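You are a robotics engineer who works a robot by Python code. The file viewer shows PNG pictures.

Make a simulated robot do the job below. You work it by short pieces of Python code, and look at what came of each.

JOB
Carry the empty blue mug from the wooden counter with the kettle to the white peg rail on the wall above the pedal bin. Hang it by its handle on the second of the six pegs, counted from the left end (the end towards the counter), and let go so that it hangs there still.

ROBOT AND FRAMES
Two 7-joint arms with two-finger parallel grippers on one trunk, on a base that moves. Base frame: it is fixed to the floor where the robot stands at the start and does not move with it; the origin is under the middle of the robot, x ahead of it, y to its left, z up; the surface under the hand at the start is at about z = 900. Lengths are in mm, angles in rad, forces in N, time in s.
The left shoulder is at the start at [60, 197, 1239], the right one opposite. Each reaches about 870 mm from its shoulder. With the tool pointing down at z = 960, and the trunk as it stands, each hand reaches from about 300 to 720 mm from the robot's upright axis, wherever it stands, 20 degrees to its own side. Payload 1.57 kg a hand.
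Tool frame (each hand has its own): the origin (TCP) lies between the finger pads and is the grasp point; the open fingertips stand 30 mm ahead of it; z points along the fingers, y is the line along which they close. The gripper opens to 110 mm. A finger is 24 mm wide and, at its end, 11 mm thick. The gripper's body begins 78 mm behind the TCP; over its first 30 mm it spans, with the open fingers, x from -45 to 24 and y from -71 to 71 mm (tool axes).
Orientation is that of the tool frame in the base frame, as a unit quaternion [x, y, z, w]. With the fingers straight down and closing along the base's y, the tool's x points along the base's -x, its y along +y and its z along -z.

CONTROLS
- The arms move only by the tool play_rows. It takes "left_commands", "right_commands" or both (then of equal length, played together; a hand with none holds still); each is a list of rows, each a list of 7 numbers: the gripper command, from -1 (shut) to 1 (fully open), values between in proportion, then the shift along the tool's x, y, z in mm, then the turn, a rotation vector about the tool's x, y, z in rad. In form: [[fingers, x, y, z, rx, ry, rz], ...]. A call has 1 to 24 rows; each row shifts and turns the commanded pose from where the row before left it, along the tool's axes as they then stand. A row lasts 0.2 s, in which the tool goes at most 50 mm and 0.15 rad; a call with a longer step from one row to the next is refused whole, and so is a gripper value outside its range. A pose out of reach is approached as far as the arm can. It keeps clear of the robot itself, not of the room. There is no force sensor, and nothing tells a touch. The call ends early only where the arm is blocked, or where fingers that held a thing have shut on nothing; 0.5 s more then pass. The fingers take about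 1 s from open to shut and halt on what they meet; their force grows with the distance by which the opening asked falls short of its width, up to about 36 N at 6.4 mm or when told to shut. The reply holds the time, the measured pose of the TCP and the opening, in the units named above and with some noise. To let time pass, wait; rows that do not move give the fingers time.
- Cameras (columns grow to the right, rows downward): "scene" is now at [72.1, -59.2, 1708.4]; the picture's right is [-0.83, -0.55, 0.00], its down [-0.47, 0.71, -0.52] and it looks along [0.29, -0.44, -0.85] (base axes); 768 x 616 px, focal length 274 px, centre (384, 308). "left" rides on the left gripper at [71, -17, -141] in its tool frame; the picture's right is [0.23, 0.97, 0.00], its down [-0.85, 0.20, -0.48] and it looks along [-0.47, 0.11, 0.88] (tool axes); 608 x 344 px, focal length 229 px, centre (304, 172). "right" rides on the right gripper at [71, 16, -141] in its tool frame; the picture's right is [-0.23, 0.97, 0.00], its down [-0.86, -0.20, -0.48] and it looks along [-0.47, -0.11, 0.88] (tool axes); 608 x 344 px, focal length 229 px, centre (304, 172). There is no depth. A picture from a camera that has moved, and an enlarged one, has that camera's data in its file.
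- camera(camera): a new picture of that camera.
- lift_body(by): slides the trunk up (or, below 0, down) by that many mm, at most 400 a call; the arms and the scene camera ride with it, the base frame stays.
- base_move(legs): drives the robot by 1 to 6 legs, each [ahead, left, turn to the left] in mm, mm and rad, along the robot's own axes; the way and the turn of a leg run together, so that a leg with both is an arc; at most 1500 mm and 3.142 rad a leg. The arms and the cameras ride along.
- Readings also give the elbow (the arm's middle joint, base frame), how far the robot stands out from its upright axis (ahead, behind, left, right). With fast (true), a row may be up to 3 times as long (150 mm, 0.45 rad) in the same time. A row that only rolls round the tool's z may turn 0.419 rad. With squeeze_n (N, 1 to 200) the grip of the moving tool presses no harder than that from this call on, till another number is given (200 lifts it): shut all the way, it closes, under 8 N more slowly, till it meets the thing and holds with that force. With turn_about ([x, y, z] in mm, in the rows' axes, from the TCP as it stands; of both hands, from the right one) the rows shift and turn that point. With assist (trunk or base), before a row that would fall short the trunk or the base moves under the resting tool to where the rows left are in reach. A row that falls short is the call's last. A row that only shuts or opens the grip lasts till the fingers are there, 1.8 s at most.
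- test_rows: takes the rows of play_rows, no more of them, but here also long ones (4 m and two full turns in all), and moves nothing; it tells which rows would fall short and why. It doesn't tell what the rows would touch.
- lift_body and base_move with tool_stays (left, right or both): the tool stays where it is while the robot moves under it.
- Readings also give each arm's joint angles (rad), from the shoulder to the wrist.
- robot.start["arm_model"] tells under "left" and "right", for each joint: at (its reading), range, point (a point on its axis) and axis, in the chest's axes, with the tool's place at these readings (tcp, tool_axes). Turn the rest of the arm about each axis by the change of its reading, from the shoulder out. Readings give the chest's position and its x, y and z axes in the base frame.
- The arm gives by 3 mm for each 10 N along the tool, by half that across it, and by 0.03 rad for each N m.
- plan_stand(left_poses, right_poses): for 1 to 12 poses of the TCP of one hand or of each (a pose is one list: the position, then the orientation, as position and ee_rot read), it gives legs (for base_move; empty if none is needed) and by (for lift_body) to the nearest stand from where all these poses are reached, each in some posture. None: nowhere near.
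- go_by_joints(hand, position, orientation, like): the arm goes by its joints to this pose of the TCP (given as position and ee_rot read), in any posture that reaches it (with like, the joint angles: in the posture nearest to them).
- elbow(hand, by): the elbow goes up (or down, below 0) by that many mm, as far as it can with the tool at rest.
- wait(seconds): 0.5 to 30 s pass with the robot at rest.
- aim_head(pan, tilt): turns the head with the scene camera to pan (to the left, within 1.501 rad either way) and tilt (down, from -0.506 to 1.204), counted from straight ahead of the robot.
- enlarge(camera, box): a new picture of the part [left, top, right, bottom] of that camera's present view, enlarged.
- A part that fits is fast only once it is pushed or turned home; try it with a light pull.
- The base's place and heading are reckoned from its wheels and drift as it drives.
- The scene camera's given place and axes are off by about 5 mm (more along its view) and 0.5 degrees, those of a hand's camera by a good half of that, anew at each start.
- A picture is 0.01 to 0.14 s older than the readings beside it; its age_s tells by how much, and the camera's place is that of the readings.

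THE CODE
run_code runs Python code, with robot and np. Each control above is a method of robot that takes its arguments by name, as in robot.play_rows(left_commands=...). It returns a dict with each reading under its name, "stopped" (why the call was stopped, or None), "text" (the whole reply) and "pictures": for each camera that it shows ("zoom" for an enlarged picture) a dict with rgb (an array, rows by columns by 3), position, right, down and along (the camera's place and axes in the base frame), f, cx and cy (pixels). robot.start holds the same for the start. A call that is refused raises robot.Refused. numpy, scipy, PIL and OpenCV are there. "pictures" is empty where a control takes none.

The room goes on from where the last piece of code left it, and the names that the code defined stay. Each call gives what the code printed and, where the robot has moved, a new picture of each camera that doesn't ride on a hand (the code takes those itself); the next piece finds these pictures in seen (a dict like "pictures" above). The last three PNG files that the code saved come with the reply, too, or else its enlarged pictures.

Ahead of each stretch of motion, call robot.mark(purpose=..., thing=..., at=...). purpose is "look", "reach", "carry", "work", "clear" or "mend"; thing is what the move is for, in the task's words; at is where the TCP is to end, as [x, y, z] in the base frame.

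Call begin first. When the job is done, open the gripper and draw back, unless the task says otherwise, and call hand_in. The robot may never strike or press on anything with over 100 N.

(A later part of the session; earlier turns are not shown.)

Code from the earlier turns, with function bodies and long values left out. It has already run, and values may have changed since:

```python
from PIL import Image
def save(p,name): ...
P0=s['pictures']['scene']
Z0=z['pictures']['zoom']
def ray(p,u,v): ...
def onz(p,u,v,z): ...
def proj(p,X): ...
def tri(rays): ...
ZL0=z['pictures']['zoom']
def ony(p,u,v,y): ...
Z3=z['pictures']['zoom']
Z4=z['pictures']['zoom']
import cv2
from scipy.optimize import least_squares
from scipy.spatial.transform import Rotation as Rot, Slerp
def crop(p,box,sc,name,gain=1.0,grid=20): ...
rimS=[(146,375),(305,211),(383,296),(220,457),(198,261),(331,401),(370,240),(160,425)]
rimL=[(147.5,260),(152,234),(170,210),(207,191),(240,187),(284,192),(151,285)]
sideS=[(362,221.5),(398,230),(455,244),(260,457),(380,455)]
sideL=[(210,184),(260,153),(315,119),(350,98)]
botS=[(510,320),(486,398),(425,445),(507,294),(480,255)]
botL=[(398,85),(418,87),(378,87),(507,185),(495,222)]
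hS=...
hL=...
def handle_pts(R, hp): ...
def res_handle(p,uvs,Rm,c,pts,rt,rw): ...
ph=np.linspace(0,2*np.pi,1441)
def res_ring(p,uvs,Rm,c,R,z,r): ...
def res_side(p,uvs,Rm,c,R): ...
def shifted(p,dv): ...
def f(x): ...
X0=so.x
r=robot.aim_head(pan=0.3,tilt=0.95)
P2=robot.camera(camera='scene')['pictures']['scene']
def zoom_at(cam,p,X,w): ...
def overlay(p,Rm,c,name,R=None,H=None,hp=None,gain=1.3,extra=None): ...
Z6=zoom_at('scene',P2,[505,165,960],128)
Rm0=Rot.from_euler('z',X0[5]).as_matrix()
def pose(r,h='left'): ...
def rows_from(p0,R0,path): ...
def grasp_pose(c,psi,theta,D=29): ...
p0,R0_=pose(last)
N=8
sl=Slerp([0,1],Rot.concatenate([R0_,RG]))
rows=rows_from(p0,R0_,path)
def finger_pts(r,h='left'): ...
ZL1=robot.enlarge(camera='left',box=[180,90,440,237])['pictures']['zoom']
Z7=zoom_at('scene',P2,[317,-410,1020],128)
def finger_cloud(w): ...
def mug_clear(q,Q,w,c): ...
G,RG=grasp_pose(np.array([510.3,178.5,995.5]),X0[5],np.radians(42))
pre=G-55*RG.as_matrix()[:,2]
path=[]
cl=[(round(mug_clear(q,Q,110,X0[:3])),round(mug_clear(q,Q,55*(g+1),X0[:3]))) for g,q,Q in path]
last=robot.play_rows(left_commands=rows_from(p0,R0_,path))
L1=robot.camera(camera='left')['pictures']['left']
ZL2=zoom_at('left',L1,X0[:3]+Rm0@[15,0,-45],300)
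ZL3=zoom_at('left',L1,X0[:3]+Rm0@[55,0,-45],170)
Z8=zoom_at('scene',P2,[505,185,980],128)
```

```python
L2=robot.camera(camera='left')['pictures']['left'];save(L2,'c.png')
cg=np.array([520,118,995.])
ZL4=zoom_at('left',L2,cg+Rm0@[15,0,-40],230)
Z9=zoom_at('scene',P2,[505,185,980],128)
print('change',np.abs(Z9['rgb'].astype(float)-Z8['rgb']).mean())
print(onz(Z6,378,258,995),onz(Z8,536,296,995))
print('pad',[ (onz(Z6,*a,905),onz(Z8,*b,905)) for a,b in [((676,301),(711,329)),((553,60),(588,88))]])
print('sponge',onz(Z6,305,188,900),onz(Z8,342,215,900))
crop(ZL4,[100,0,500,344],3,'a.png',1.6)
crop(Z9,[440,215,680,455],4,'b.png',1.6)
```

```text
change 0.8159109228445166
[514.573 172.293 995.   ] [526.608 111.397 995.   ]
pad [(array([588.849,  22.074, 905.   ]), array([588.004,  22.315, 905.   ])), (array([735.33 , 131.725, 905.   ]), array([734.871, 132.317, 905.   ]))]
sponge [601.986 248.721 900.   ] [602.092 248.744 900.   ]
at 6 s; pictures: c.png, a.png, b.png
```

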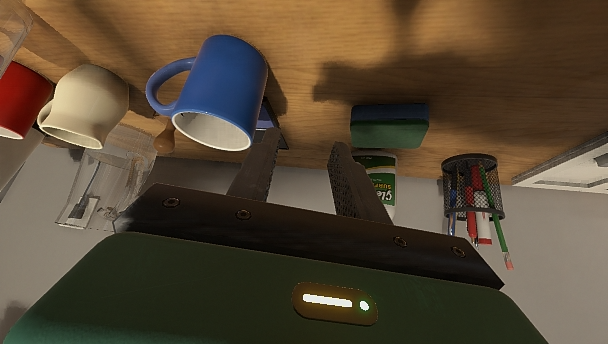

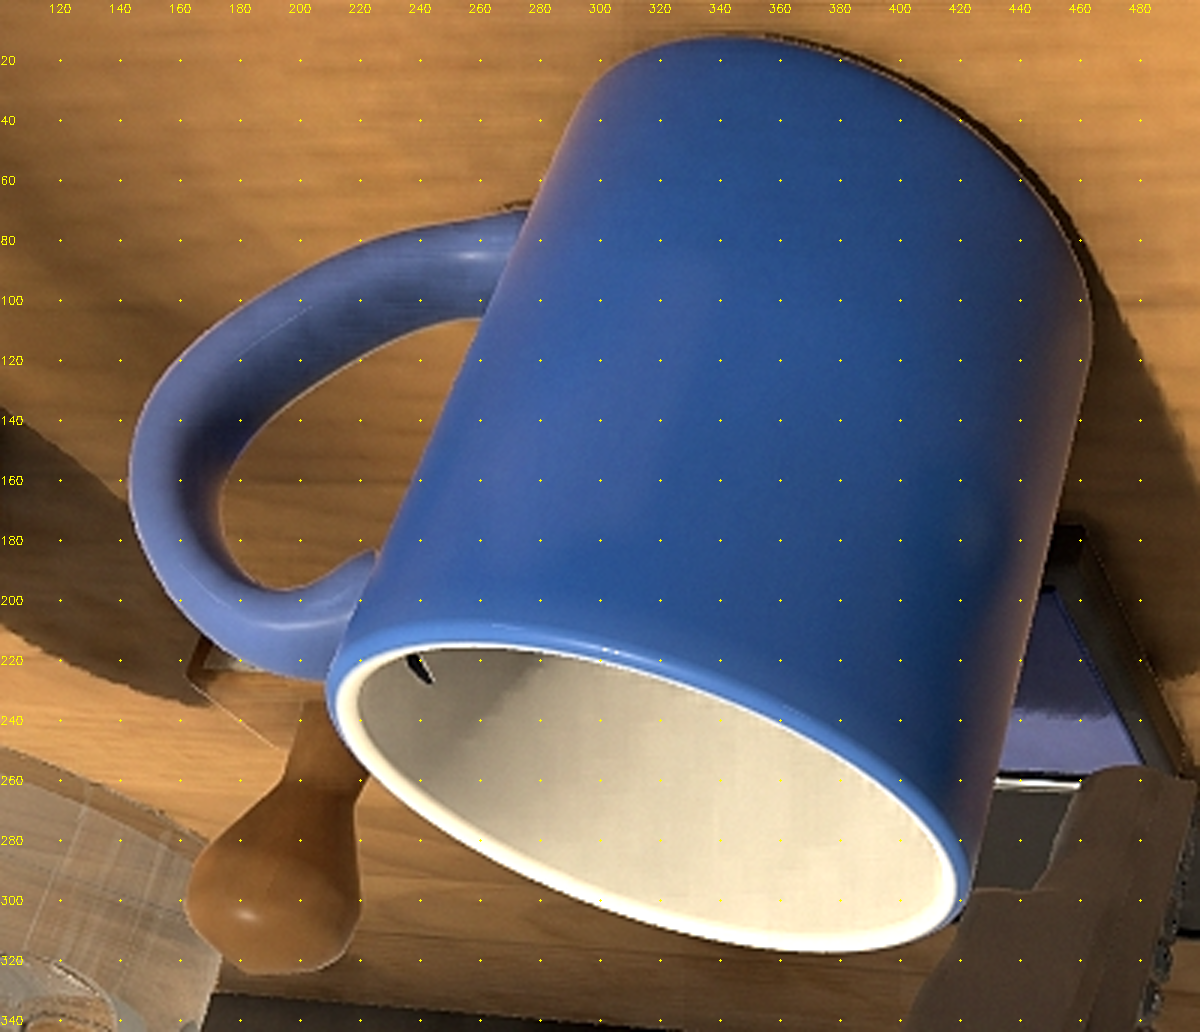

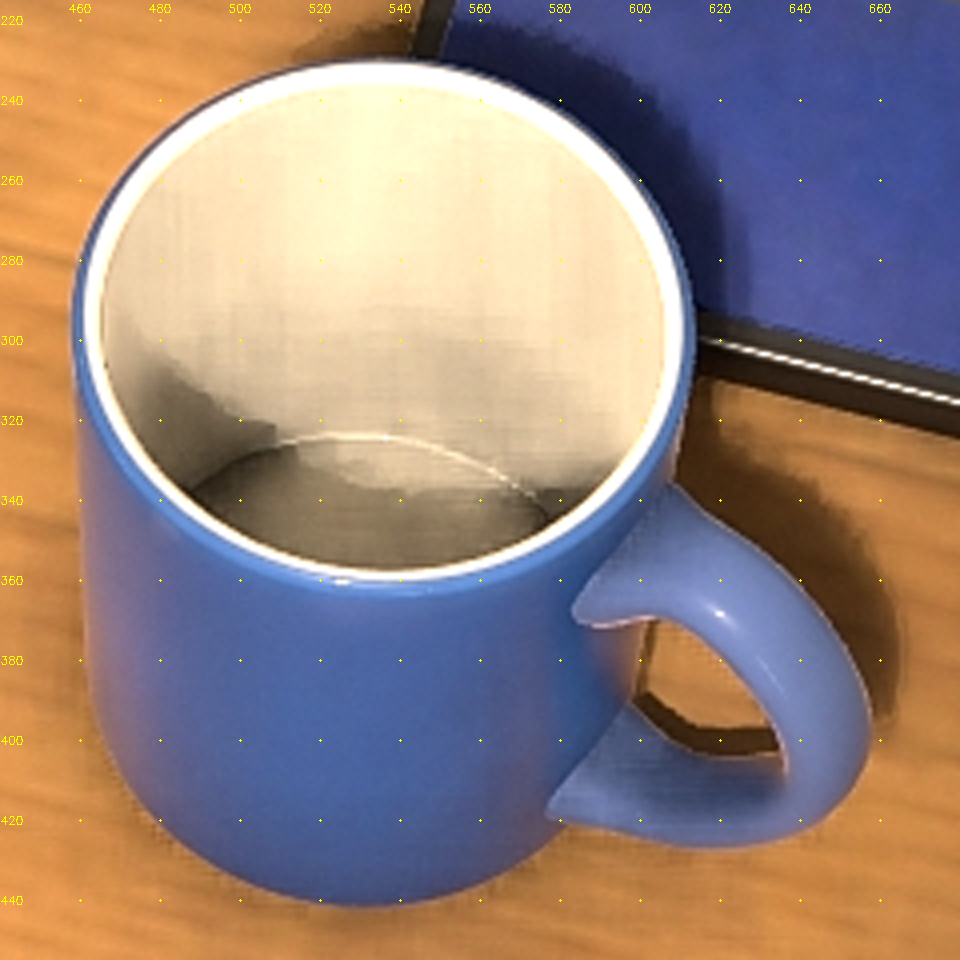

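```python
cv=lambda L,box,sc:[(box[0]+(u+.5)/sc-.5,box[1]+(v+.5)/sc-.5) for u,v in L]
b=(100,0)
rimL2=cv([(326,695),(345,745),(400,803),(500,868),(600,912),(720,944),(830,954),(900,946),(950,925),(971,890),(480,620),(380,632),(700,671),(880,765)],b,3)
sideL2=cv([(570,120),(540,184),(460,365),(400,502),(1085,395),(1060,505),(1020,670),(990,805)],b,3)
botL2=cv([(610,67),(670,42),(740,37),(820,51),(900,86),(980,140),(1050,214),(1088,290)],b,3)
hL2=cv([(470,219),(400,233),(330,259),(260,296),(190,347),(150,394),(131,450),(130,510),(150,570),(195,632),(250,667),(440,322),(380,345),(320,381),(265,424),(230,467),(219,510),(228,555),(255,583),(290,589),(325,579)],b,3)
b=(440,215)
rimS2=cv([(70,310),(95,215),(170,123),(270,72),(380,57),(500,78),(610,146),(675,235),(697,325),(400,597)],b,4)
sideS2=cv([(76,440),(84,620),(681,440),(640,670)],b,4)
botS2=cv([(105,740),(160,830),(260,890),(370,907),(480,885)],b,4)
hS2=cv([(720,520),(790,580),(845,650),(873,730),(855,795),(800,837),(730,848),(650,837),(690,627),(740,668),(775,722),(750,756),(700,753)],b,4)
def rotcam(p,w):
    q=dict(p);B=np.c_[p['right'],p['down'],p['along']];u,_,vt=np.linalg.svd(B);B=u@vt@Rot.from_rotvec(w).as_matrix()
    q['right'],q['down'],q['along']=B.T;return q
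def mugres(p,Rm,c,sh,rim,side,bot,hh):
    R,H,rt,rw=sh[:4];pts=handle_pts(R,sh[4:])
    return np.r_[res_ring(p,rim,Rm,c,R,-2,2),res_side(p,side,Rm,c,R),.5*np.array(res_ring(p,bot,Rm,c,R,-H+6,6)),res_handle(p,hh,Rm,c,pts,rt,rw)]
Rz=lambda a:Rot.from_euler('z',a).as_matrix()
def f2(x):
    c1=x[:3];c2=np.r_[x[4:6],x[2]];w=np.r_[x[7:9],0];sh=np.r_[x[9:13],-46,x[13:]]
    return np.r_[mugres(rotcam(Z0,w),Rz(x[3]),c1,sh,rimS,sideS,botS,hS)*.4,mugres(ZL0,Rz(x[3]),c1,sh,rimL,sideL,botL,hL)*.4,
      mugres(rotcam(Z9,w),Rz(x[6]),c2,sh,rimS2,sideS2,botS2,hS2),mugres(ZL4,Rz(x[6]),c2,sh,rimL2,sideL2,botL2,hL2),np.diff(x[13:],2)*0.05]
so=least_squares(f2,np.r_[510,179,995,-1.88,522,118,-1.9,0,0,39,95,4.3,7.5,[31]*11])
X1=so.x;print(X1,so.fun.std());print(so.fun[-95:])
SH=np.r_[X1[9:13],-46,X1[13:]];C2=np.r_[X1[4:6],X1[2]]
overlay(ZL4,Rz(X1[6]),C2,'a.png',SH[0],SH[1],SH[4:])
hp_=handle_pts(SH[0],SH[4:]);print(hp_[::8])
best=max(((min(h-SH[0],np.linalg.norm(hp_-[h,0,a],axis=1).min()-SH[2]),h,a) for h in np.arange(45,60,.1) for a in np.arange(-55,-25,.5)));print(best)
```

```text
[511.497 178.064 995.927  -1.928 524.022 117.734  -1.992  -0.003  -0.008  39.335  95.637   0.22   29.671  30.328  27.626  26.128  24.532  26.174
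  35.918  30.066  38.095  43.361  37.863  17.746] 0.2895782712322507
[-0.055 -0.031  0.04   0.516  0.304  0.198 -0.049 -0.238 -0.075 -0.048  0.248  0.552  0.554 -0.096 -0.923  0.178 -1.014 -0.437  0.154  0.122 -0.019
 -0.086 -0.138  0.128 -0.013  0.021  0.189 -0.07   0.006 -0.038  0.048 -0.115 -0.069 -0.146 -0.08   0.366 -0.01  -0.156 -0.018  0.127 -0.039 -0.241
 -0.11   0.724  1.142 -0.026  0.177 -0.517 -0.364 -0.646 -0.274  0.229  0.528 -1.091 -0.517 -0.042  0.676  0.071  0.103  0.116  0.136 -0.009 -0.072
 -0.08  -0.169  0.102  0.022 -0.025 -0.043  0.073  0.188  0.139 -0.03  -0.055  0.02  -0.132 -0.021 -0.039 -0.1    0.128  0.013 -0.009 -0.059  0.021
  0.045  0.202  0.06  -0.005  0.162  0.405 -0.78   0.694 -0.138 -0.538 -0.731]
[[ 39.335  -0.    -76.328]
 [ 45.223  -0.    -73.698]
 [ 50.346  -0.    -70.729]
 [ 54.693  -0.    -67.138]
 [ 57.994  -0.    -62.8  ]
 [ 60.159  -0.    -58.022]
 [ 64.228  -0.    -54.088]
 [ 73.036  -0.    -49.542]
 [ 73.786   0.    -42.379]
 [ 67.93    0.    -36.709]
 [ 69.141   0.    -28.792]
 [ 69.766   0.    -18.6  ]
 [ 64.822   0.    -10.92 ]
 [ 56.05    0.     -8.459]
 [ 46.198   0.    -13.714]
 [ 39.335   0.    -28.254]]
(np.float64(14.764518183898758), np.float64(54.10000000000013), np.float64(-42.5))
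at 6 s; pictures: a.png
```

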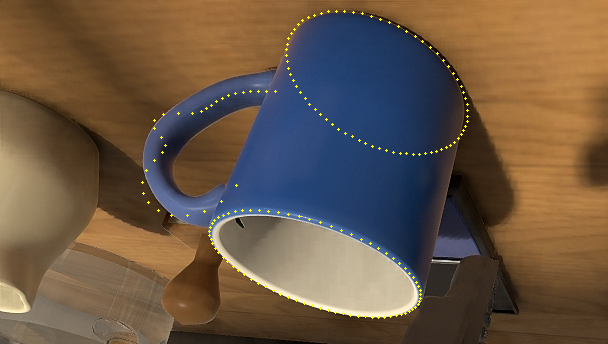

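```python
def res_handle(p,uvs,Rm,c,pts,rt,rw):
    out=[];S=np.array([1,rt/rw,1])
    for uv in uvs:
        o,d=ray(p,*uv);o=(Rm.T@(o-c))*S;d=(Rm.T@d)*S;d/=np.linalg.norm(d)
        out.append((np.linalg.norm(np.cross(pts-o,d),axis=1).min()/rt-1)*5)
    return out
hp0=handle_pts(X0[3],X0[10:]);an=np.arctan2(hp0[:,2]+46,hp0[:,0]-X0[3]);r0=np.interp(np.linspace(-np.pi/2,np.pi/2,11),an,np.hypot(hp0[:,2]+46,hp0[:,0]-X0[3]))
so=least_squares(f2,np.r_[511,178,996,-1.88,524,118,-1.95,-.003,-.008,39.3,95.6,4.3,7.5,r0],x_scale=np.r_[1,1,1,.02,1,1,.02,.001,.001,[1]*15])
X1=so.x;print(X1,so.fun.std());print(so.fun[-30:])
SH=np.r_[X1[9:13],-46,X1[13:]];C2=np.r_[X1[4:6],X1[2]]
overlay(ZL4,Rz(X1[6]),C2,'a.png',SH[0],SH[1],SH[4:])
WS=np.r_[X1[7:9],0]
overlay(rotcam(Z9,WS),Rz(X1[6]),C2,'b.png',SH[0],SH[1],SH[4:])
hp_=handle_pts(SH[0],SH[4:]);print(hp_[::8])
best=max(((min(h-SH[0],np.linalg.norm(hp_-[h,0,a],axis=1).min()-SH[2]),h,a) for h in np.arange(45,60,.1) for a in np.arange(-55,-25,.5)));print(best)
```

```text
[511.635 178.082 995.668  -1.883 524.437 117.349  -1.915  -0.003  -0.007  39.401  95.832   4.653   7.096  35.546  31.761  29.738  28.419  29.294
  31.626  33.828  35.17   35.83   32.59   17.86 ] 0.3032852471369225
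[ 0.096 -0.09  -0.096  0.018 -0.081  0.076 -0.034  0.091 -0.037  0.091  0.175 -0.061 -0.094  0.034  0.288  0.049 -0.157 -0.31  -0.059  0.011  0.118
  0.088  0.035  0.11   0.073 -0.007 -0.043 -0.034 -0.195 -0.574]
[[ 39.401  -0.    -81.546]
 [ 46.206  -0.    -78.018]
 [ 52.003  -0.    -74.305]
 [ 56.88   -0.    -70.058]
 [ 60.716  -0.    -65.193]
 [ 64.043  -0.    -60.227]
 [ 67.261  -0.    -55.052]
 [ 70.022  -0.    -49.218]
 [ 71.66    0.    -42.609]
 [ 71.573   0.    -35.547]
 [ 69.522   0.    -28.609]
 [ 65.809   0.    -22.222]
 [ 60.461   0.    -17.013]
 [ 53.444   0.    -14.458]
 [ 45.508   0.    -17.265]
 [ 39.401   0.    -28.14 ]]
(np.float64(13.827261243587555), np.float64(53.30000000000012), np.float64(-40.5))
at 6 s; pictures: a.png, b.png
```

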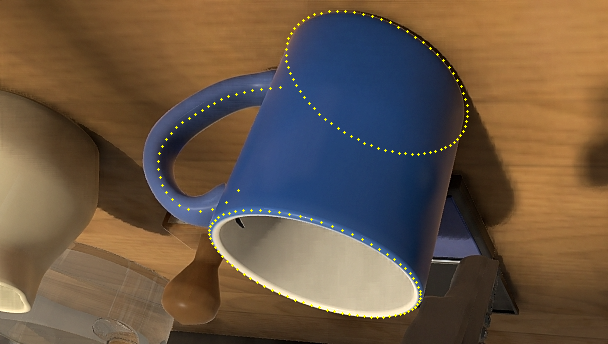

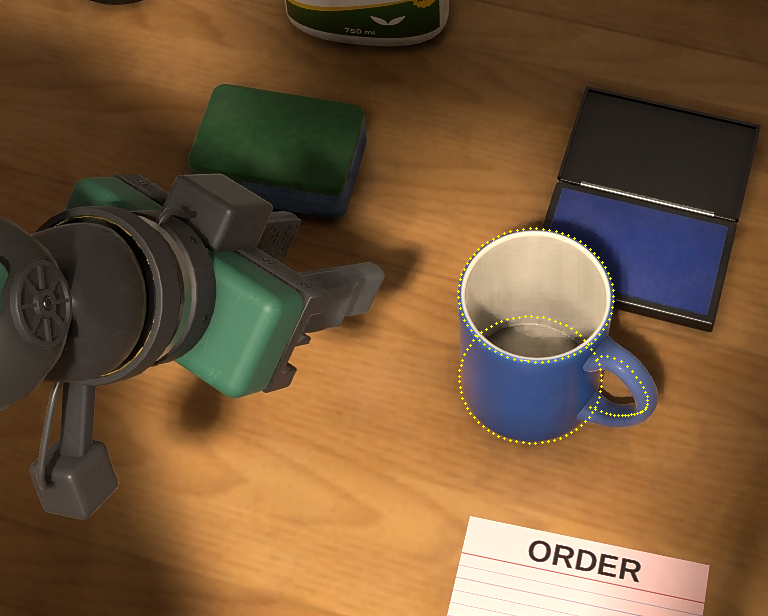

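```python
THETA=np.radians(42)
G,RG=grasp_pose(C2,X1[6],THETA)
pre=G-56*RG.as_matrix()[:,2]
def line_path(r,q,Q,g,n,ease=0.5):
    p,R=pose(r);sl=Slerp([0,1],Rot.concatenate([R,Q]));out=[]
    for i in range(1,n+1):
        t=i/n;s=min(1,(1-ease)*t+ease*(3*t*t-2*t**3));out.append((g,p+(q-p)*s,sl(s)))
    return rows_from(p,R,out)
rows=line_path(last,pre,RG,-0.25,3)
t=robot.test_rows(left_commands=rows+[[-0.25,0,0,56,0,0,0]]);print(t['text'],G,pre)
assert 'every row' in t['text']
robot.mark(purpose='reach',thing='blue mug',at=[float(a) for a in G])
last=robot.play_rows(left_commands=rows);print(last['text'])
L1=robot.camera(camera='left')['pictures']['left']
ov=lambda p,Rm,c,name,**k:overlay(p,Rm,c,name,SH[0],SH[1],SH[4:],**k)
ZL2=zoom_at('left',L1,C2+Rm0@[0,0,-30],300);ov(ZL2,Rz(X1[6]),C2,'a.png',extra=G+RG.apply([[x,y,z] for x in(-12,12) for y in(-20,20) for z in range(-10,31,5)]))
Z8=zoom_at('scene',P2,[505,150,980],128);ov(rotcam(Z8,WS),Rz(X1[6]),C2,'b.png')
```

```text
every row is in reach [529.294 151.724 996.992] [ 494.017  164.358 1038.608]
clock: 7.4
left_position: [492.2, 165.1, 1037.8]
left_ee_rot: [0.161, 0.92, -0.062, 0.353]
left_width: 41.5
left_joint angles: [0.81, 0.574, 0.787, 2.443, 0.037, -0.377, -0.627]
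left_elbow: [211.6, 316.5, 1485.2]
right_position: [317.7, -410.8, 998.7]
right_ee_rot: [0.0, 1.0, 0.001, -0.001]
right_width: 110.0
right_joint angles: [0.534, 0.445, -0.176, 2.243, 0.171, 0.464, -0.846]
right_elbow: [199.4, -287.3, 1506.5]
left joints allow a turn about the tool's z of: [3.665, -5.585]
trunk travel left (down, up): [-734.0, 256.0]
robot x, y, heading: [1.6, 0.3, -0.001]
stands out: [530.0, 291.0, 383.0, 481.0]
chest position: [2.0, -0.9, 1238.1]
chest axes: [[1.0, 0.0, -0.0017], [0.0, 1.0, 0.0004], [0.0017, -0.0004, 1.0]]
head pan, tilt: [0.302, 0.948]
at 7 s; pictures: scene, a.png, b.png
```

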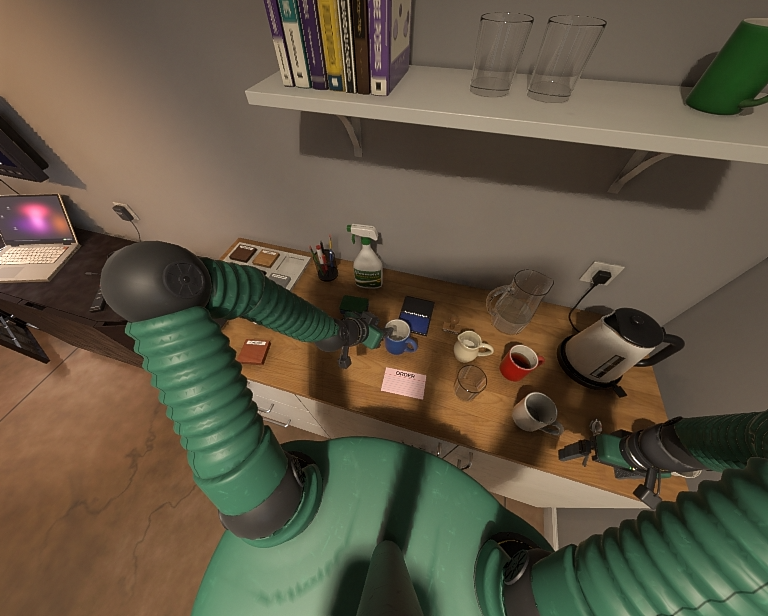

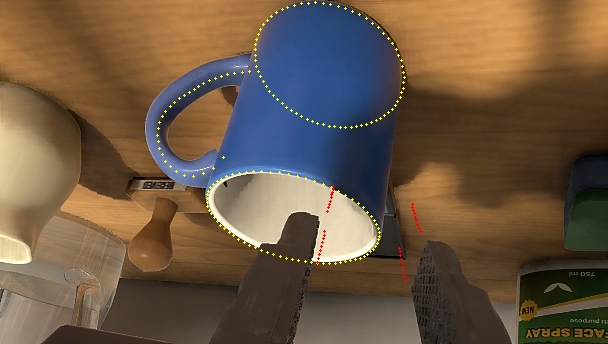

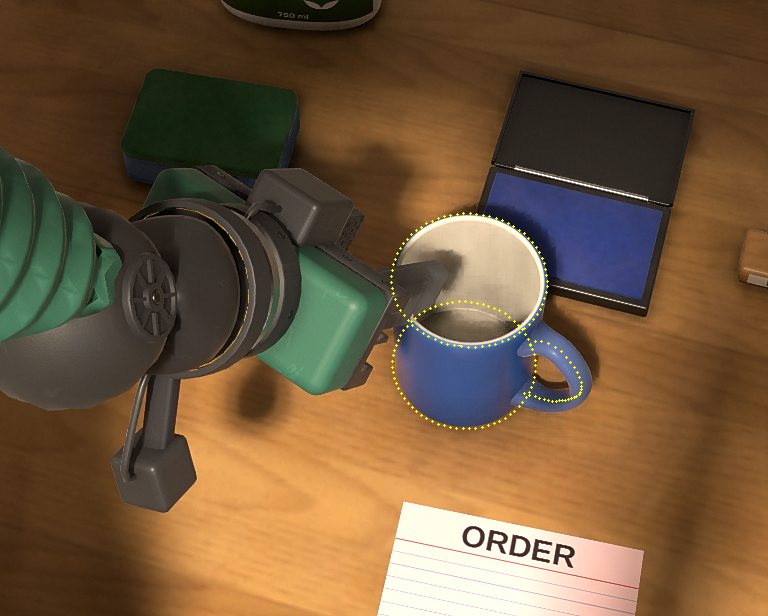

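```python
AM=robot.start['arm_model']['left']
def fk(q):
    R=np.eye(3);t=np.zeros(3);P=[]
    for i in range(7):
        p=np.array(AM['point'][i]);a=np.array(AM['axis'][i]);P.append(R@p+t)
        Ri=Rot.from_rotvec(a/np.linalg.norm(a)*(q[i]-AM['at'][i])).as_matrix()
        t=t+R@(p-Ri@p);R=R@Ri
    return R@np.array(AM['tcp'])+t,R@np.array(AM['tool_axes']).T,np.array(P)
print(fk(last['left_joint angles'])[0]+last['chest position'],last['left_position'])
rng=np.array(AM['range'])
def ik(p,Rm,q0):
    def g(q):
        a,B,_=fk(q);return np.r_[a-p,300*Rot.from_matrix(Rm.T@B).as_rotvec(),1*(q-q0)]
    s=least_squares(g,np.clip(q0,rng[:,0]+1e-3,rng[:,1]-1e-3),bounds=(rng[:,0],rng[:,1]));return s.x,np.linalg.norm(s.fun[:6])
def hangR(alpha,gamma,tilt,yaw=0):
    a=np.array([np.cos(alpha),0,np.sin(alpha)]);h=np.array([-np.sin(alpha),0,np.cos(alpha)])
    M=np.c_[h,np.cross(a,h),a]
    return Rz(yaw)@Rot.from_euler('x',tilt).as_matrix()@Rot.from_rotvec(h*gamma).as_matrix()@M
RTM=RG.as_matrix().T@Rz(X1[6]);cTM=RG.inv().apply(C2-G);HOLE=np.array([53.3,0,-40.5])
def tool_for(Rm,holepos,hole=None):
    hole=HOLE if hole is None else hole
    Rt=Rm@RTM.T;return holepos-Rt@(cTM+RTM@hole),Rot.from_matrix(Rt)
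for base in ([-170,-40,-1.571],[-170,-100,-1.571],[-200,-100,-1.35],[-200,-50,-1.2]):
  for hy in (-630,-708):
    pt,Rt=tool_for(hangR(.3,.15,.15),np.array([-105,hy,1503.]))
    B=Rz(base[2]);ch=np.array([base[0],base[1],1238.])
    pc=B.T@(pt-ch);Rc=Rot.from_matrix(B.T)*Rt
    q=np.array(last['left_joint angles']);pa,Ra,_=fk(q);sl=Slerp([0,1],Rot.concatenate([Rot.from_matrix(Ra),Rc]))
    for t in np.linspace(0,1,12): q,e=ik(pa+(pc-pa)*t,sl(t).as_matrix(),q)
    print(base,pt,pc,q,round(e,1),'elbow',B@fk(q)[2][3]+ch,'wrist',B@fk(q)[2][5]+ch)
print('bin',[onz(P0,*uv,0) for uv in [(512,425)]],[onz(P0,*uv,300) for uv in [(565,453),(565,486),(597,462),(535,445),(560,421)]])
```

```text
[ 490.685  164.139 1040.471] [492.2, 165.1, 1037.8]
[-170, -40, -1.571] [ -40.696 -606.275 1434.284] [566.249 129.42  196.284] [1.632 0.501 1.798 1.838 0.631 0.451 0.218] 0.0 elbow [ 171.778 -123.004 1515.304] wrist [ 106.663 -427.415 1507.385]
[-170, -40, -1.571] [ -40.696 -684.275 1434.284] [644.249 129.435 196.284] [1.125 0.526 1.337 1.54  0.572 0.502 0.257] 0.0 elbow [ 159.89  -198.619 1503.719] wrist [ 106.663 -505.413 1507.384]
[-170, -100, -1.571] [ -40.696 -606.275 1434.284] [506.249 129.407 196.284] [1.979 0.57  2.128 2.025 0.596 0.438 0.273] 0.0 elbow [ 179.145 -124.585 1510.506] wrist [ 106.663 -427.415 1507.384]
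[-170, -100, -1.571] [ -40.696 -684.275 1434.284] [584.249 129.423 196.284] [1.515 0.493 1.687 1.776 0.631 0.461 0.214] 0.0 elbow [ 168.985 -200.402 1514.602] wrist [ 106.663 -505.415 1507.385]
[-200, -100, -1.35] [ -40.696 -606.275 1434.284] [528.873  44.559 196.284] [1.53  0.521 1.855 1.868 0.645 0.502 0.183] 0.0 elbow [ 155.24  -119.888 1513.378] wrist [ 106.664 -427.416 1507.386]
[-200, -100, -1.35] [ -40.696 -684.275 1434.284] [604.98   27.477 196.284] [1.028 0.525 1.406 1.583 0.599 0.537 0.213] 0.0 elbow [ 146.93  -196.639 1504.975] wrist [ 106.663 -505.414 1507.385]
[-200, -50, -1.2] [ -40.696 -606.275 1434.284] [576.196 -53.093 196.284] [0.859 0.526 1.387 1.571 0.602 0.541 0.211] 0.0 elbow [ 145.587 -118.47  1504.631] wrist [ 106.663 -427.414 1507.385]
[-200, -50, -1.2] [ -40.696 -684.275 1434.284] [648.895 -81.357 196.284] [0.425 0.66  1.045 1.188 0.458 0.631 0.332] 0.0 elbow [ 129.76  -196.694 1473.773] wrist [ 106.662 -505.411 1507.382]
bin [array([-408.974, -680.873,   -0.   ])] [array([-567.13 , -590.215,  300.   ]), array([-600.407, -461.055,  300.   ]), array([-696.363, -632.89 ,  300.   ]), array([-442.951, -547.221,  300.   ]), array([-511.028, -716.707,  300.   ])]
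at 7 s; pictures: none, as the robot has not moved
```

```python
robot.mark(purpose='reach',thing='blue mug',at=[float(a) for a in G])
rows=line_path(last,G,RG,-0.25,3)+[[-1,0,0,0,0,0,0]]
last=robot.play_rows(left_commands=rows);print(last['text'])
L1=robot.camera(camera='left')['pictures']['left']
ZL5=zoom_at('left',L1,C2+Rm0@[10,0,-40],340);ov(ZL5,Rz(X1[6]),C2,'a.png');rG=last
Z8=zoom_at('scene',P2,[505,150,980],128);ov(rotcam(Z8,WS),Rz(X1[6]),C2,'b.png')
LG=L1
```

```text
clock: 9.1
left_position: [530.3, 147.7, 997.5]
left_ee_rot: [0.157, 0.921, -0.062, 0.351]
left_width: 10.1
left_joint angles: [0.613, 0.738, 0.649, 2.29, 0.101, -0.426, -0.686]
left_elbow: [259.5, 306.5, 1448.0]
right_position: [317.8, -410.8, 998.7]
right_ee_rot: [0.0, 1.0, 0.001, -0.001]
right_width: 110.0
right_joint angles: [0.536, 0.445, -0.176, 2.244, 0.171, 0.464, -0.846]
right_elbow: [199.4, -287.3, 1506.5]
left joints allow a turn about the tool's z of: [3.665, -5.585]
trunk travel left (down, up): [-734.0, 256.0]
robot x, y, heading: [1.6, 0.3, -0.001]
stands out: [563.0, 291.0, 378.0, 481.0]
chest position: [2.3, -0.9, 1238.1]
chest axes: [[1.0, 0.0, -0.0019], [0.0, 1.0, 0.0004], [0.0019, -0.0004, 1.0]]
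head pan, tilt: [0.302, 0.948]
at 9 s; pictures: scene, a.png, b.png
```

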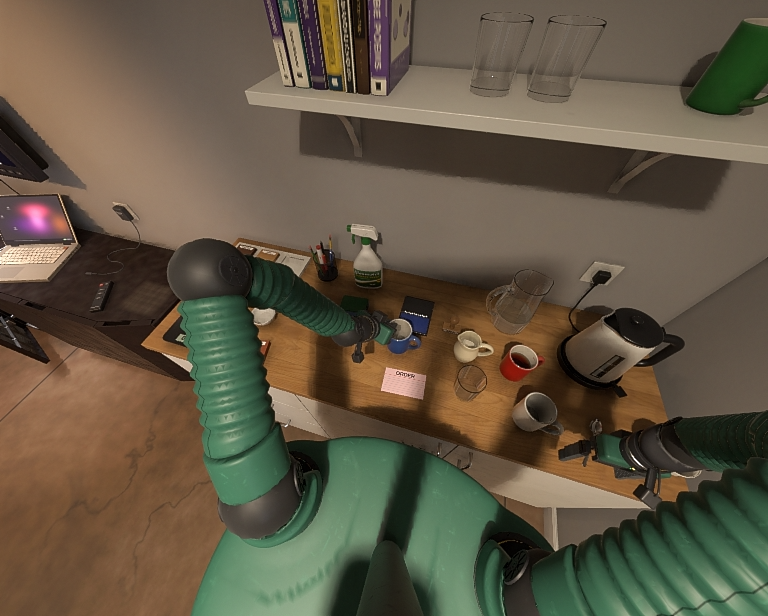

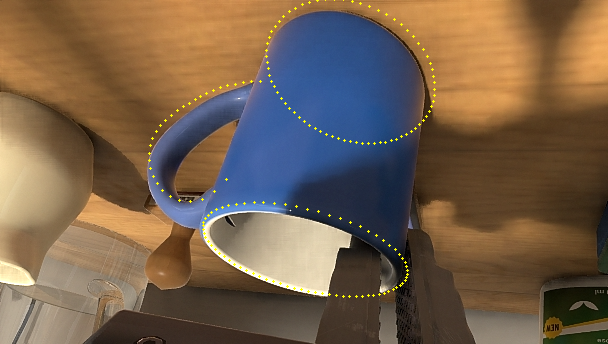

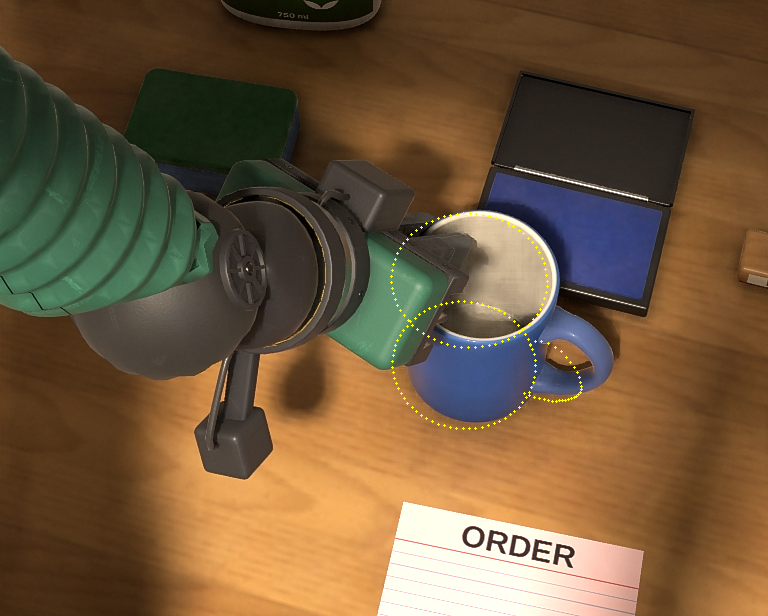

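```python
p,R=pose(last)
tgt=p+[0,0,130]
robot.mark(purpose='carry',thing='blue mug',at=[float(a) for a in tgt])
last=robot.play_rows(left_commands=line_path(last,tgt,R,-1,5));print(last['text'])
L1=robot.camera(camera='left')['pictures']['left']
Image.fromarray(np.vstack([LG['rgb'],L1['rgb']]).astype(np.uint8)).save('b.png')
BOXM=[105,0,385,158]
ZM1=robot.enlarge(camera='left',box=BOXM)['pictures']['zoom'];rM1=last
crop(ZM1,[100,0,500,344],3,'a.png',1.6)
ZS1=zoom_at('scene',P2,tgt+[0,-40,-40],128);crop(ZS1,[234,158,584,458],3,'c.png',1.6)
```

```text
clock: 10.6
left_position: [529.5, 148.7, 1129.3]
left_ee_rot: [0.157, 0.921, -0.059, 0.352]
left_width: 9.9
left_joint angles: [0.873, 0.318, 0.944, 2.288, 0.129, -0.031, -0.517]
left_elbow: [156.0, 268.4, 1529.0]
right_position: [318.6, -410.8, 998.2]
right_ee_rot: [0.0, 1.0, 0.001, -0.001]
right_width: 110.0
right_joint angles: [0.534, 0.445, -0.176, 2.243, 0.171, 0.466, -0.846]
right_elbow: [199.4, -287.3, 1506.5]
left joints allow a turn about the tool's z of: [4.014, -5.061]
trunk travel left (down, up): [-734.0, 256.0]
robot x, y, heading: [1.6, 0.3, -0.001]
stands out: [561.0, 291.0, 327.0, 482.0]
chest position: [2.5, -1.1, 1238.0]
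chest axes: [[1.0, 0.0, -0.0021], [0.0, 1.0, 0.0006], [0.0021, -0.0006, 1.0]]
head pan, tilt: [0.302, 0.948]
at 11 s; pictures: scene, b.png, a.png, c.png
```

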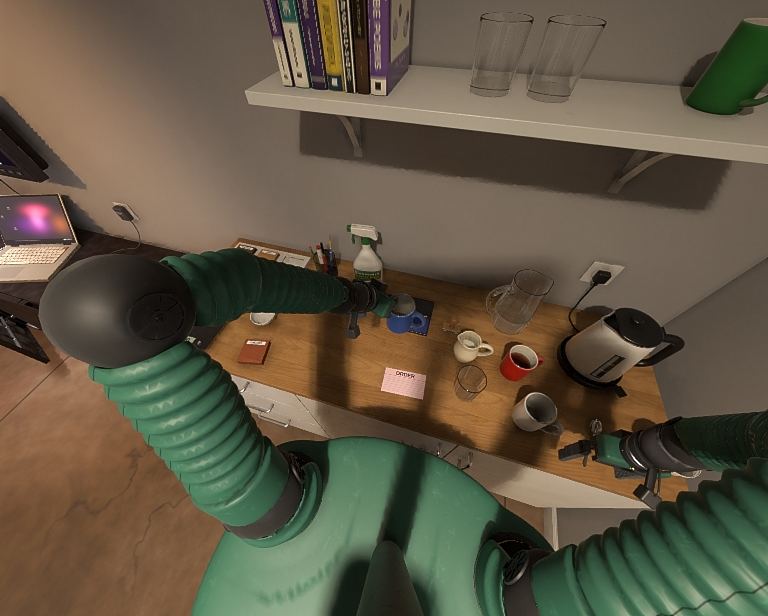

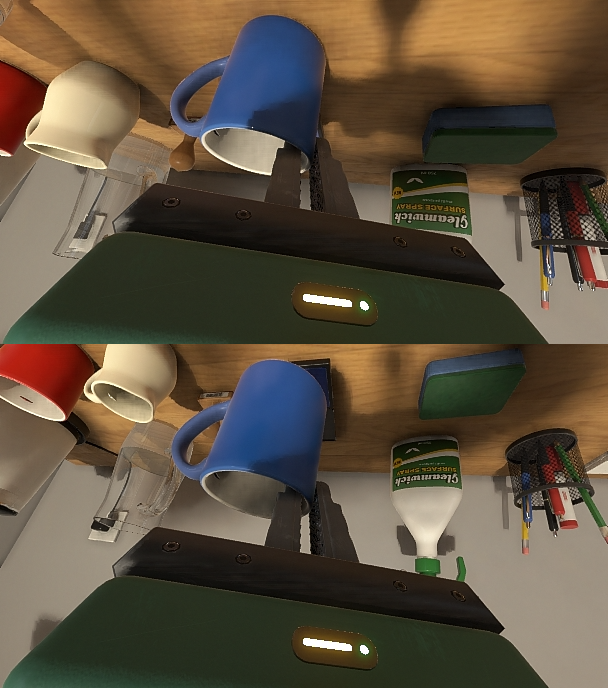

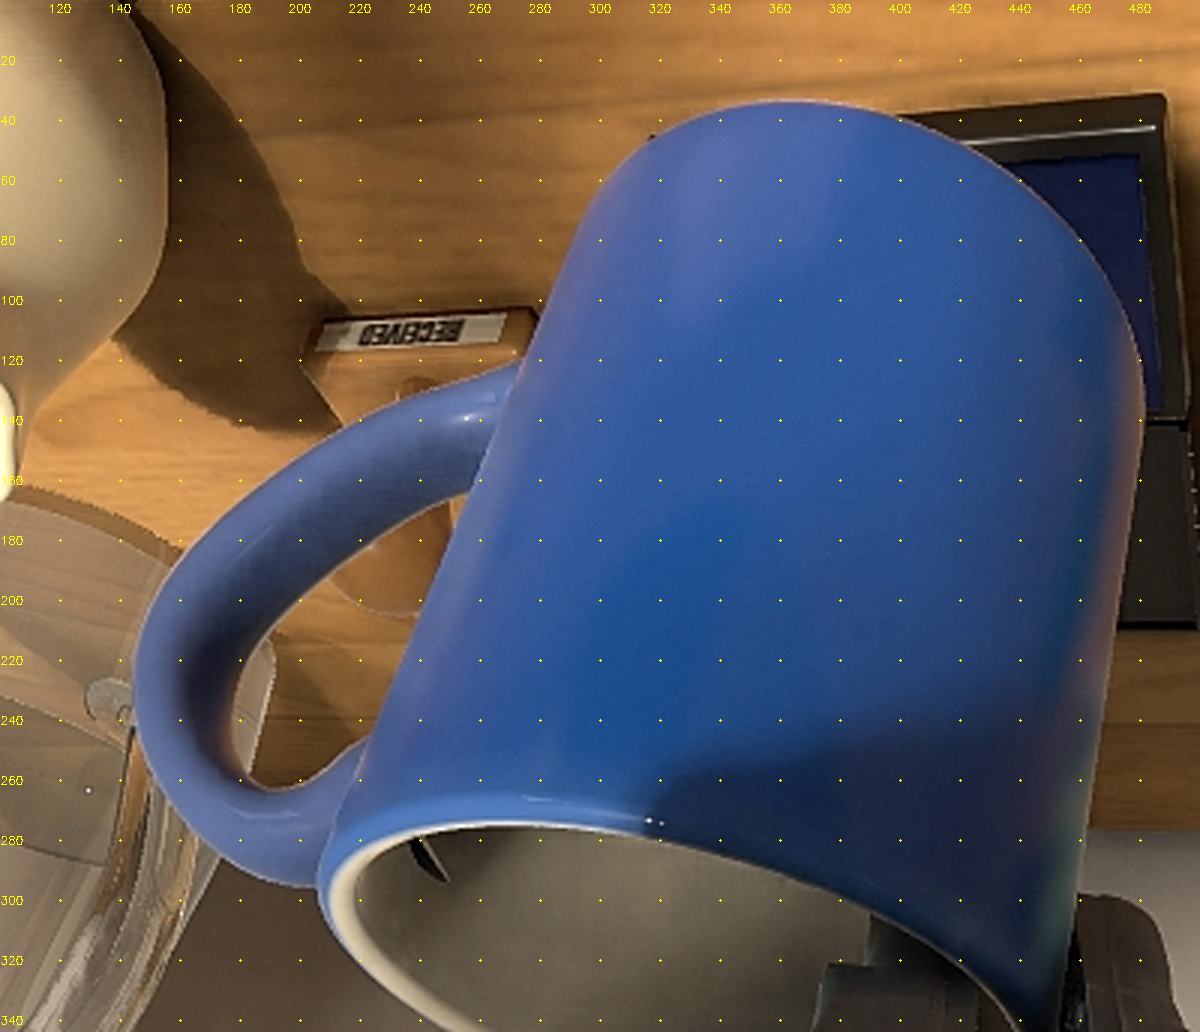

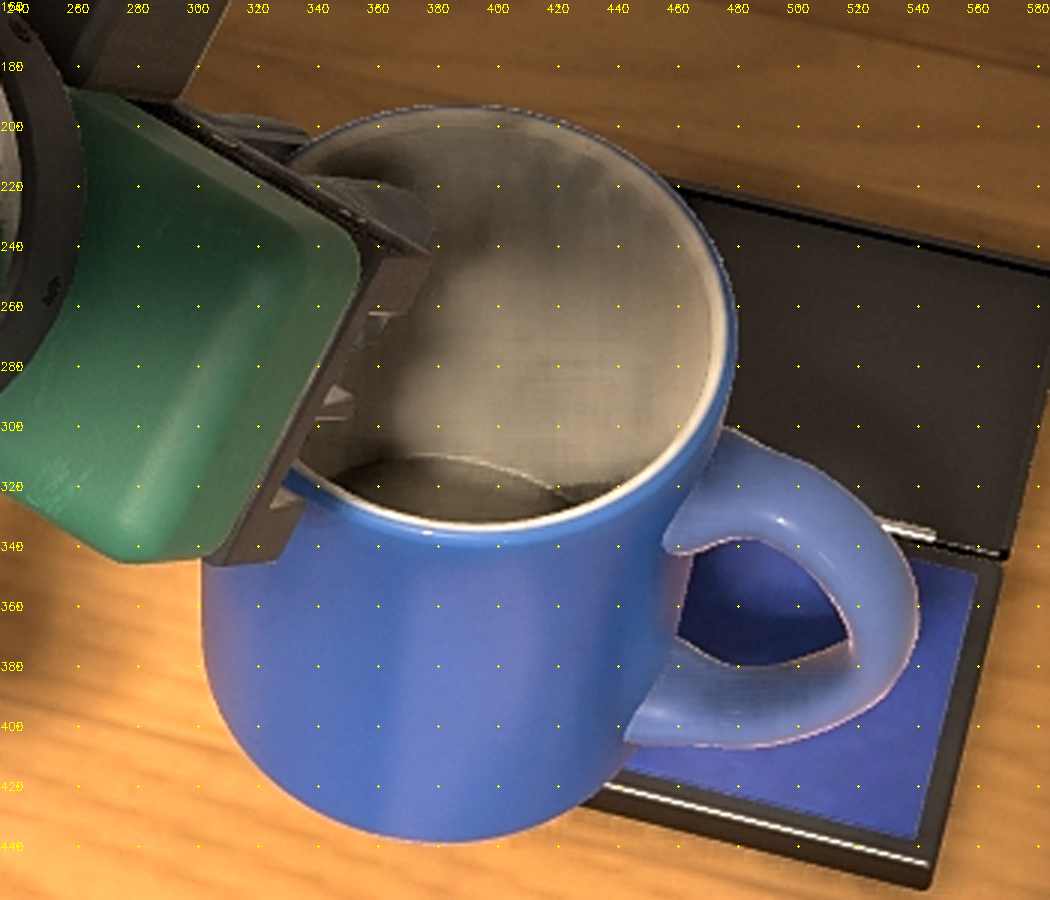

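```python
b=(100,0)
obsL=(cv([(318,895),(335,945),(375,985),(440,1026),(500,794),(400,806)],b,3),cv([(570,244),(540,318),(450,540),(390,688),(1137,500),(1115,660),(1090,830)],b,3),
 cv([(610,175),(670,125),(790,100),(880,112),(1000,167),(1080,238),(1130,325)],b,3),
 cv([(450,385),(380,411),(300,458),(230,507),(170,568),(138,630),(135,710),(157,780),(200,838),(260,878),(420,514),(360,553),(300,603),(255,650),(233,710),(243,768),(275,790),(320,776)],b,3))
b=(234,158)
obsS=(cv([(340,127),(470,104),(580,123),(680,190),(727,265),(738,330)],b,3),cv([(201,580),(202,630),(683,600),(725,410)],b,3),cv([(225,725),(290,798),(430,843),(550,821)],b,3),
 cv([(820,470),(880,520),(918,610),(900,680),(840,727),(750,748),(800,562),(835,603),(760,666),(820,655),(750,538)],b,3))
def fit_pose(views,Rm,c):
    def g(x):
        M=Rot.from_rotvec(x[3:]/50).as_matrix()@Rm
        return np.concatenate([w*mugres(p,M,c+x[:3],SH,*o) for p,o,w in views])
    s=least_squares(g,np.zeros(6));print('fit',s.x,s.fun.std(),np.abs(s.fun).max())
    return Rot.from_rotvec(s.x[3:]/50).as_matrix()@Rm,c+s.x[:3]
p,R=pose(rM1)
Mi,ci=R.as_matrix()@RTM,p+R.apply(cTM)
for views in ([(ZM1,obsL,1)],[(ZM1,obsL,1),(rotcam(ZS1,WS),obsS,.5)]):
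    M,c=fit_pose(views,Mi,ci)
    print(R.inv().apply(c-p),R.inv().apply(c+M@HOLE-p));print(R.as_matrix().T@M)
RTM=R.as_matrix().T@M;cTM=R.inv().apply(c-p)
ov(ZM1,M,c,'a.png');ov(rotcam(ZS1,WS),M,c,'b.png')
robot.mark(purpose='look',thing='floor behind the robot',at=[float(a) for a in p])
last=robot.aim_head(pan=1.5,tilt=1.15)
```

```text
fit [ 1.328 -2.046 -1.014  1.209 -0.948  8.451] 0.29889308416446403 0.9041024552216967
[ -5.093 -35.494   7.72 ] [ 16.092 -86.828  45.098]
[[-0.107 -0.741 -0.664]
 [-0.985  0.168 -0.029]
 [ 0.133  0.651 -0.748]]
fit [ 2.214 -2.677 -1.488  1.184 -0.928  8.211] 0.3234865135223531 1.2655303044995776
[ -5.556 -35.798   8.77 ] [ 15.8   -87.201  45.955]
[[-0.104 -0.741 -0.664]
 [-0.986  0.163 -0.029]
 [ 0.13   0.651 -0.748]]
at 12 s; pictures: scene, a.png, b.png
```

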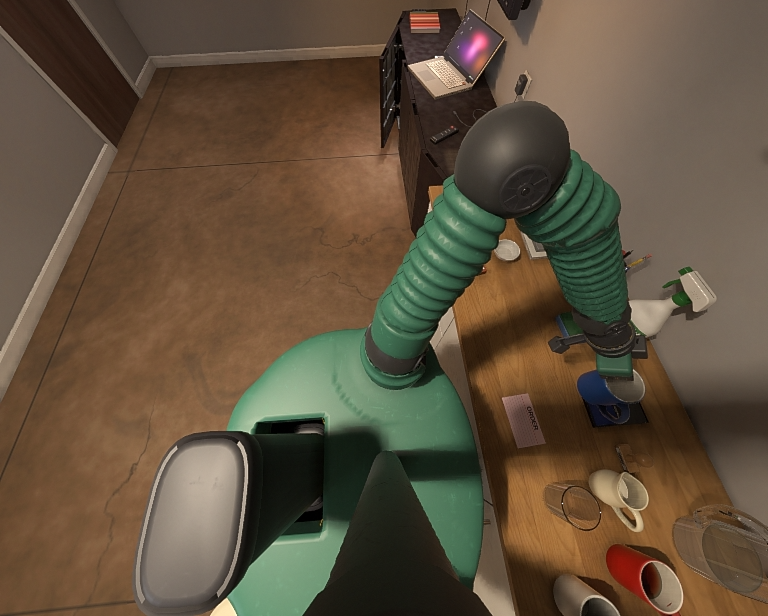

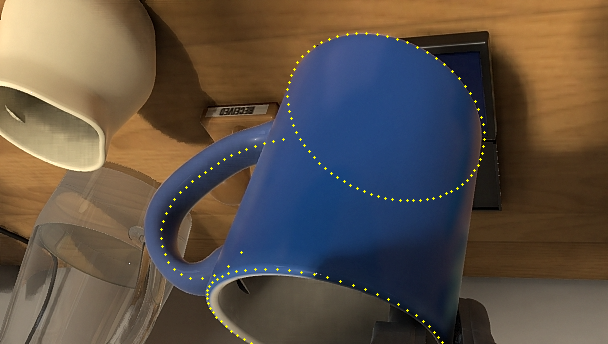

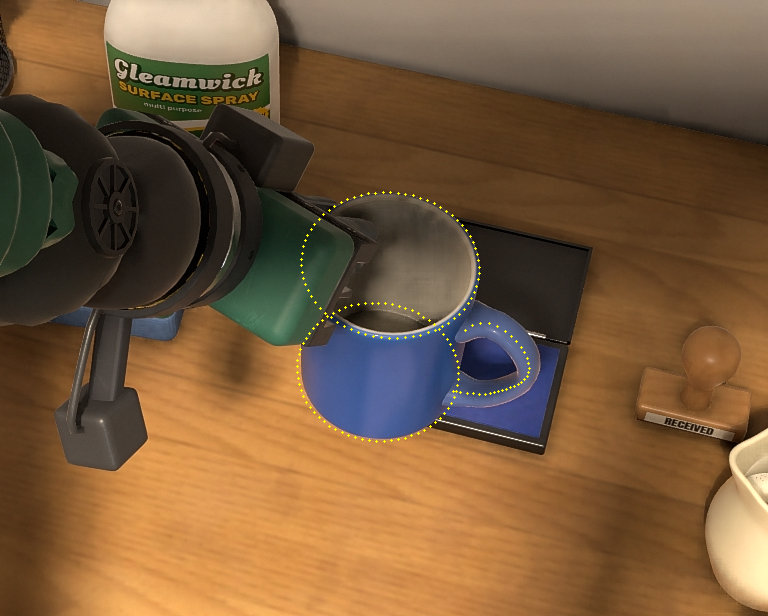

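```python
print('back wall',onz(seen['scene'],5,395,0),onz(seen['scene'],117,150,0))
print('glass',onz(P2,468,389,900),[onz(P2,471,379,z) for z in (990,1010,1030)])
robot.mark(purpose='carry',thing='blue mug',at=[-15,-565,1129])
robot.aim_head(pan=0.08,tilt=0.42)
last=robot.base_move(legs=[[-215,0,0],[40,20,-1.571]]);print(last['text'])
L1=robot.camera(camera='left')['pictures']['left'];save(L1,'a.png')
P3=robot.camera(camera='scene')['pictures']['scene']
ZP3=zoom_at('scene',P3,[-35,-720,1495],128);save(ZP3,'b.png')
ZP3b=zoom_at('scene',P3,[-545,-720,1495],128);save(ZP3b,'c.png')
```

```text
back wall [-2206.523   409.892     0.   ] [-2241.558  2570.546     0.   ]
glass [ 448.699 -135.357  900.   ] [array([ 441.072, -122.287,  990.   ]), array([ 431.777, -118.307, 1010.   ]), array([ 422.481, -114.327, 1030.   ])]
clock: 19.9
left_position: [-28.6, -541.2, 1128.7]
left_ee_rot: [0.761, 0.541, -0.29, 0.208]
left_width: 9.9
left_joint angles: [0.874, 0.318, 0.944, 2.288, 0.129, -0.033, -0.518]
left_elbow: [92.2, -169.5, 1529.0]
right_position: [-587.2, -332.7, 997.7]
right_ee_rot: [0.705, 0.709, 0.001, 0.0]
right_width: 110.0
right_joint angles: [0.536, 0.445, -0.176, 2.244, 0.171, 0.464, -0.846]
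right_elbow: [-465.2, -215.0, 1501.2]
trunk travel left (down, up): [-734.0, 256.0]
robot x, y, heading: [-178.4, -14.3, -1.56]
stands out: [560.0, 316.0, 327.0, 481.0]
chest position: [-177.9, -15.2, 1237.8]
chest axes: [[0.0036, -1.0, -0.002], [1.0, 0.0036, 0.0003], [-0.0003, -0.002, 1.0]]
head pan, tilt: [0.079, 0.421]
at 20 s; pictures: scene, a.png, b.png, c.png
```

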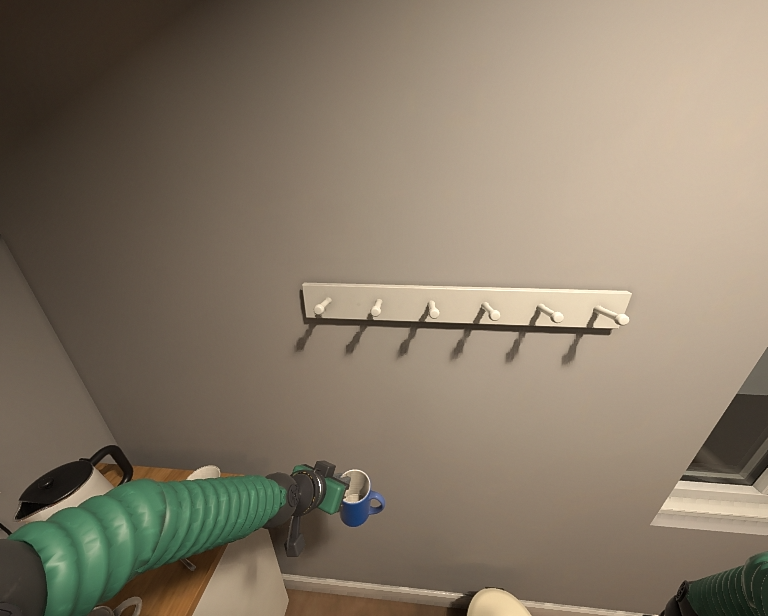

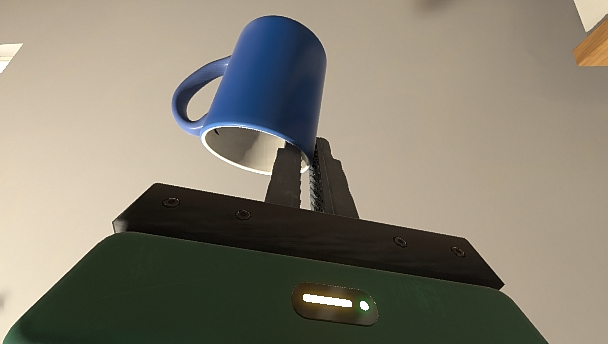

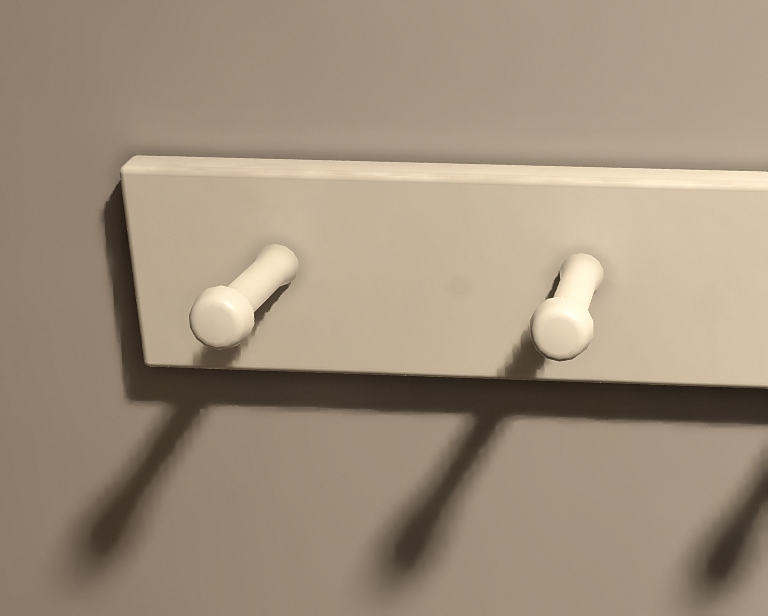

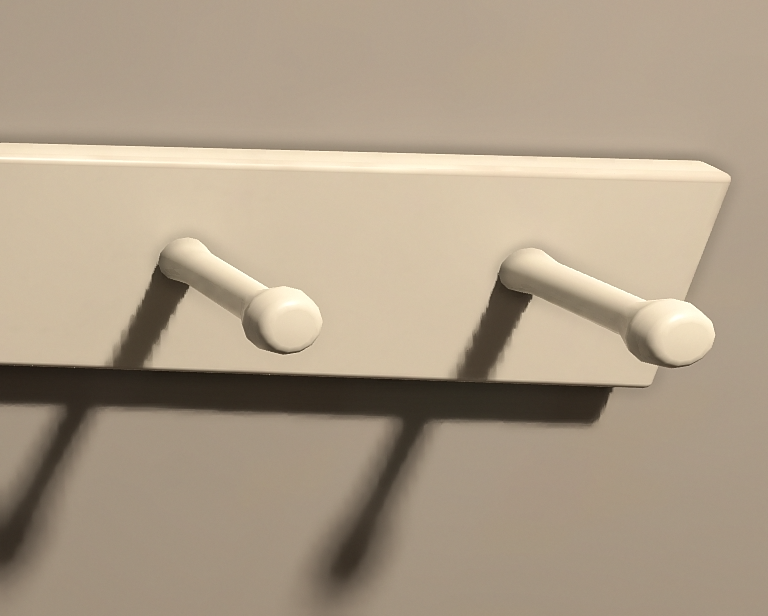

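```python
A3,A4,B3,B4=[rotcam(z,WS) for z in (Z3,Z4,ZP3,ZP3b)]
out={}
for nm,pa,a,pb,b in [('b1',A3,(209,255),B3,(278,265)),('b2',A3,(511,261),B3,(582,274)),('t1',A3,(214,304),B3,(217,320)),('t2',A3,(552,312),B3,(560,331)),('c',A3,(63,166),B3,(122,172)),('c2',A3,(62,355),B3,(145,364)),
   ('b5',A4,(145,281),B4,(183,259)),('b6',A4,(470,287),B4,(524,270)),('t5',A4,(305,337),B4,(291,324)),('t6',A4,(675,345),B4,(684,338)),('e',A4,(680,198),B4,(731,180)),('e2',A4,(563,398),B4,(651,386))]:
    X,e=tri([ray(pa,*a),ray(pb,*b)]);out[nm]=X;print(nm,X,round(e[0],1))
for i in '1256':
    d=out['t'+i]-out['b'+i];print(d,np.linalg.norm(d),np.degrees(np.arctan2(d[2],d[1])))
print([onz(B3,122,172,1535),onz(B4,731,180,1535)])
print('floor',onz(rotcam(P3,WS),290,589,0),onz(rotcam(P3,WS),560,615,0))
p,R=pose(last)
ZS2=zoom_at('scene',P3,p+R.apply(cTM),128);ov(rotcam(ZS2,WS),R.as_matrix()@RTM,p+R.apply(cTM),'a.png')
```

```text
b1 [  32.13  -780.501 1484.33 ] 0.3
b2 [ -99.636 -781.541 1484.554] 0.0
t1 [  30.403 -693.913 1497.89 ] 0.4
t2 [-100.564 -696.435 1497.321] 0.3
c [  96.96  -782.381 1523.617] 0.9
c2 [  97.7   -781.271 1433.397] 0.6
b5 [-500.791 -795.075 1480.42 ] 1.0
b6 [-640.439 -804.388 1477.197] 1.7
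t5 [-500.865 -709.846 1492.483] 0.9
t6 [-642.555 -719.633 1488.588] 1.7
e [-717.678 -818.849 1514.002] 1.8
e2 [-715.373 -815.894 1420.455] 2.3
[-1.727 86.588 13.56 ] 87.66031074070452 8.900475483303158
[-0.928 85.106 12.767] 86.06373977691602 8.531508262329766
[-0.074 85.229 12.063] 86.07824435625335 8.05564719971024
[-2.116 84.755 11.391] 85.54343824263732 7.654509836830365
[array([  85.089, -754.055, 1535.   ]), array([-667.969, -756.301, 1535.   ])]
floor [ 339.235 -738.882    0.   ] [-899.741 -761.754    0.   ]
at 20 s; pictures: a.png
```

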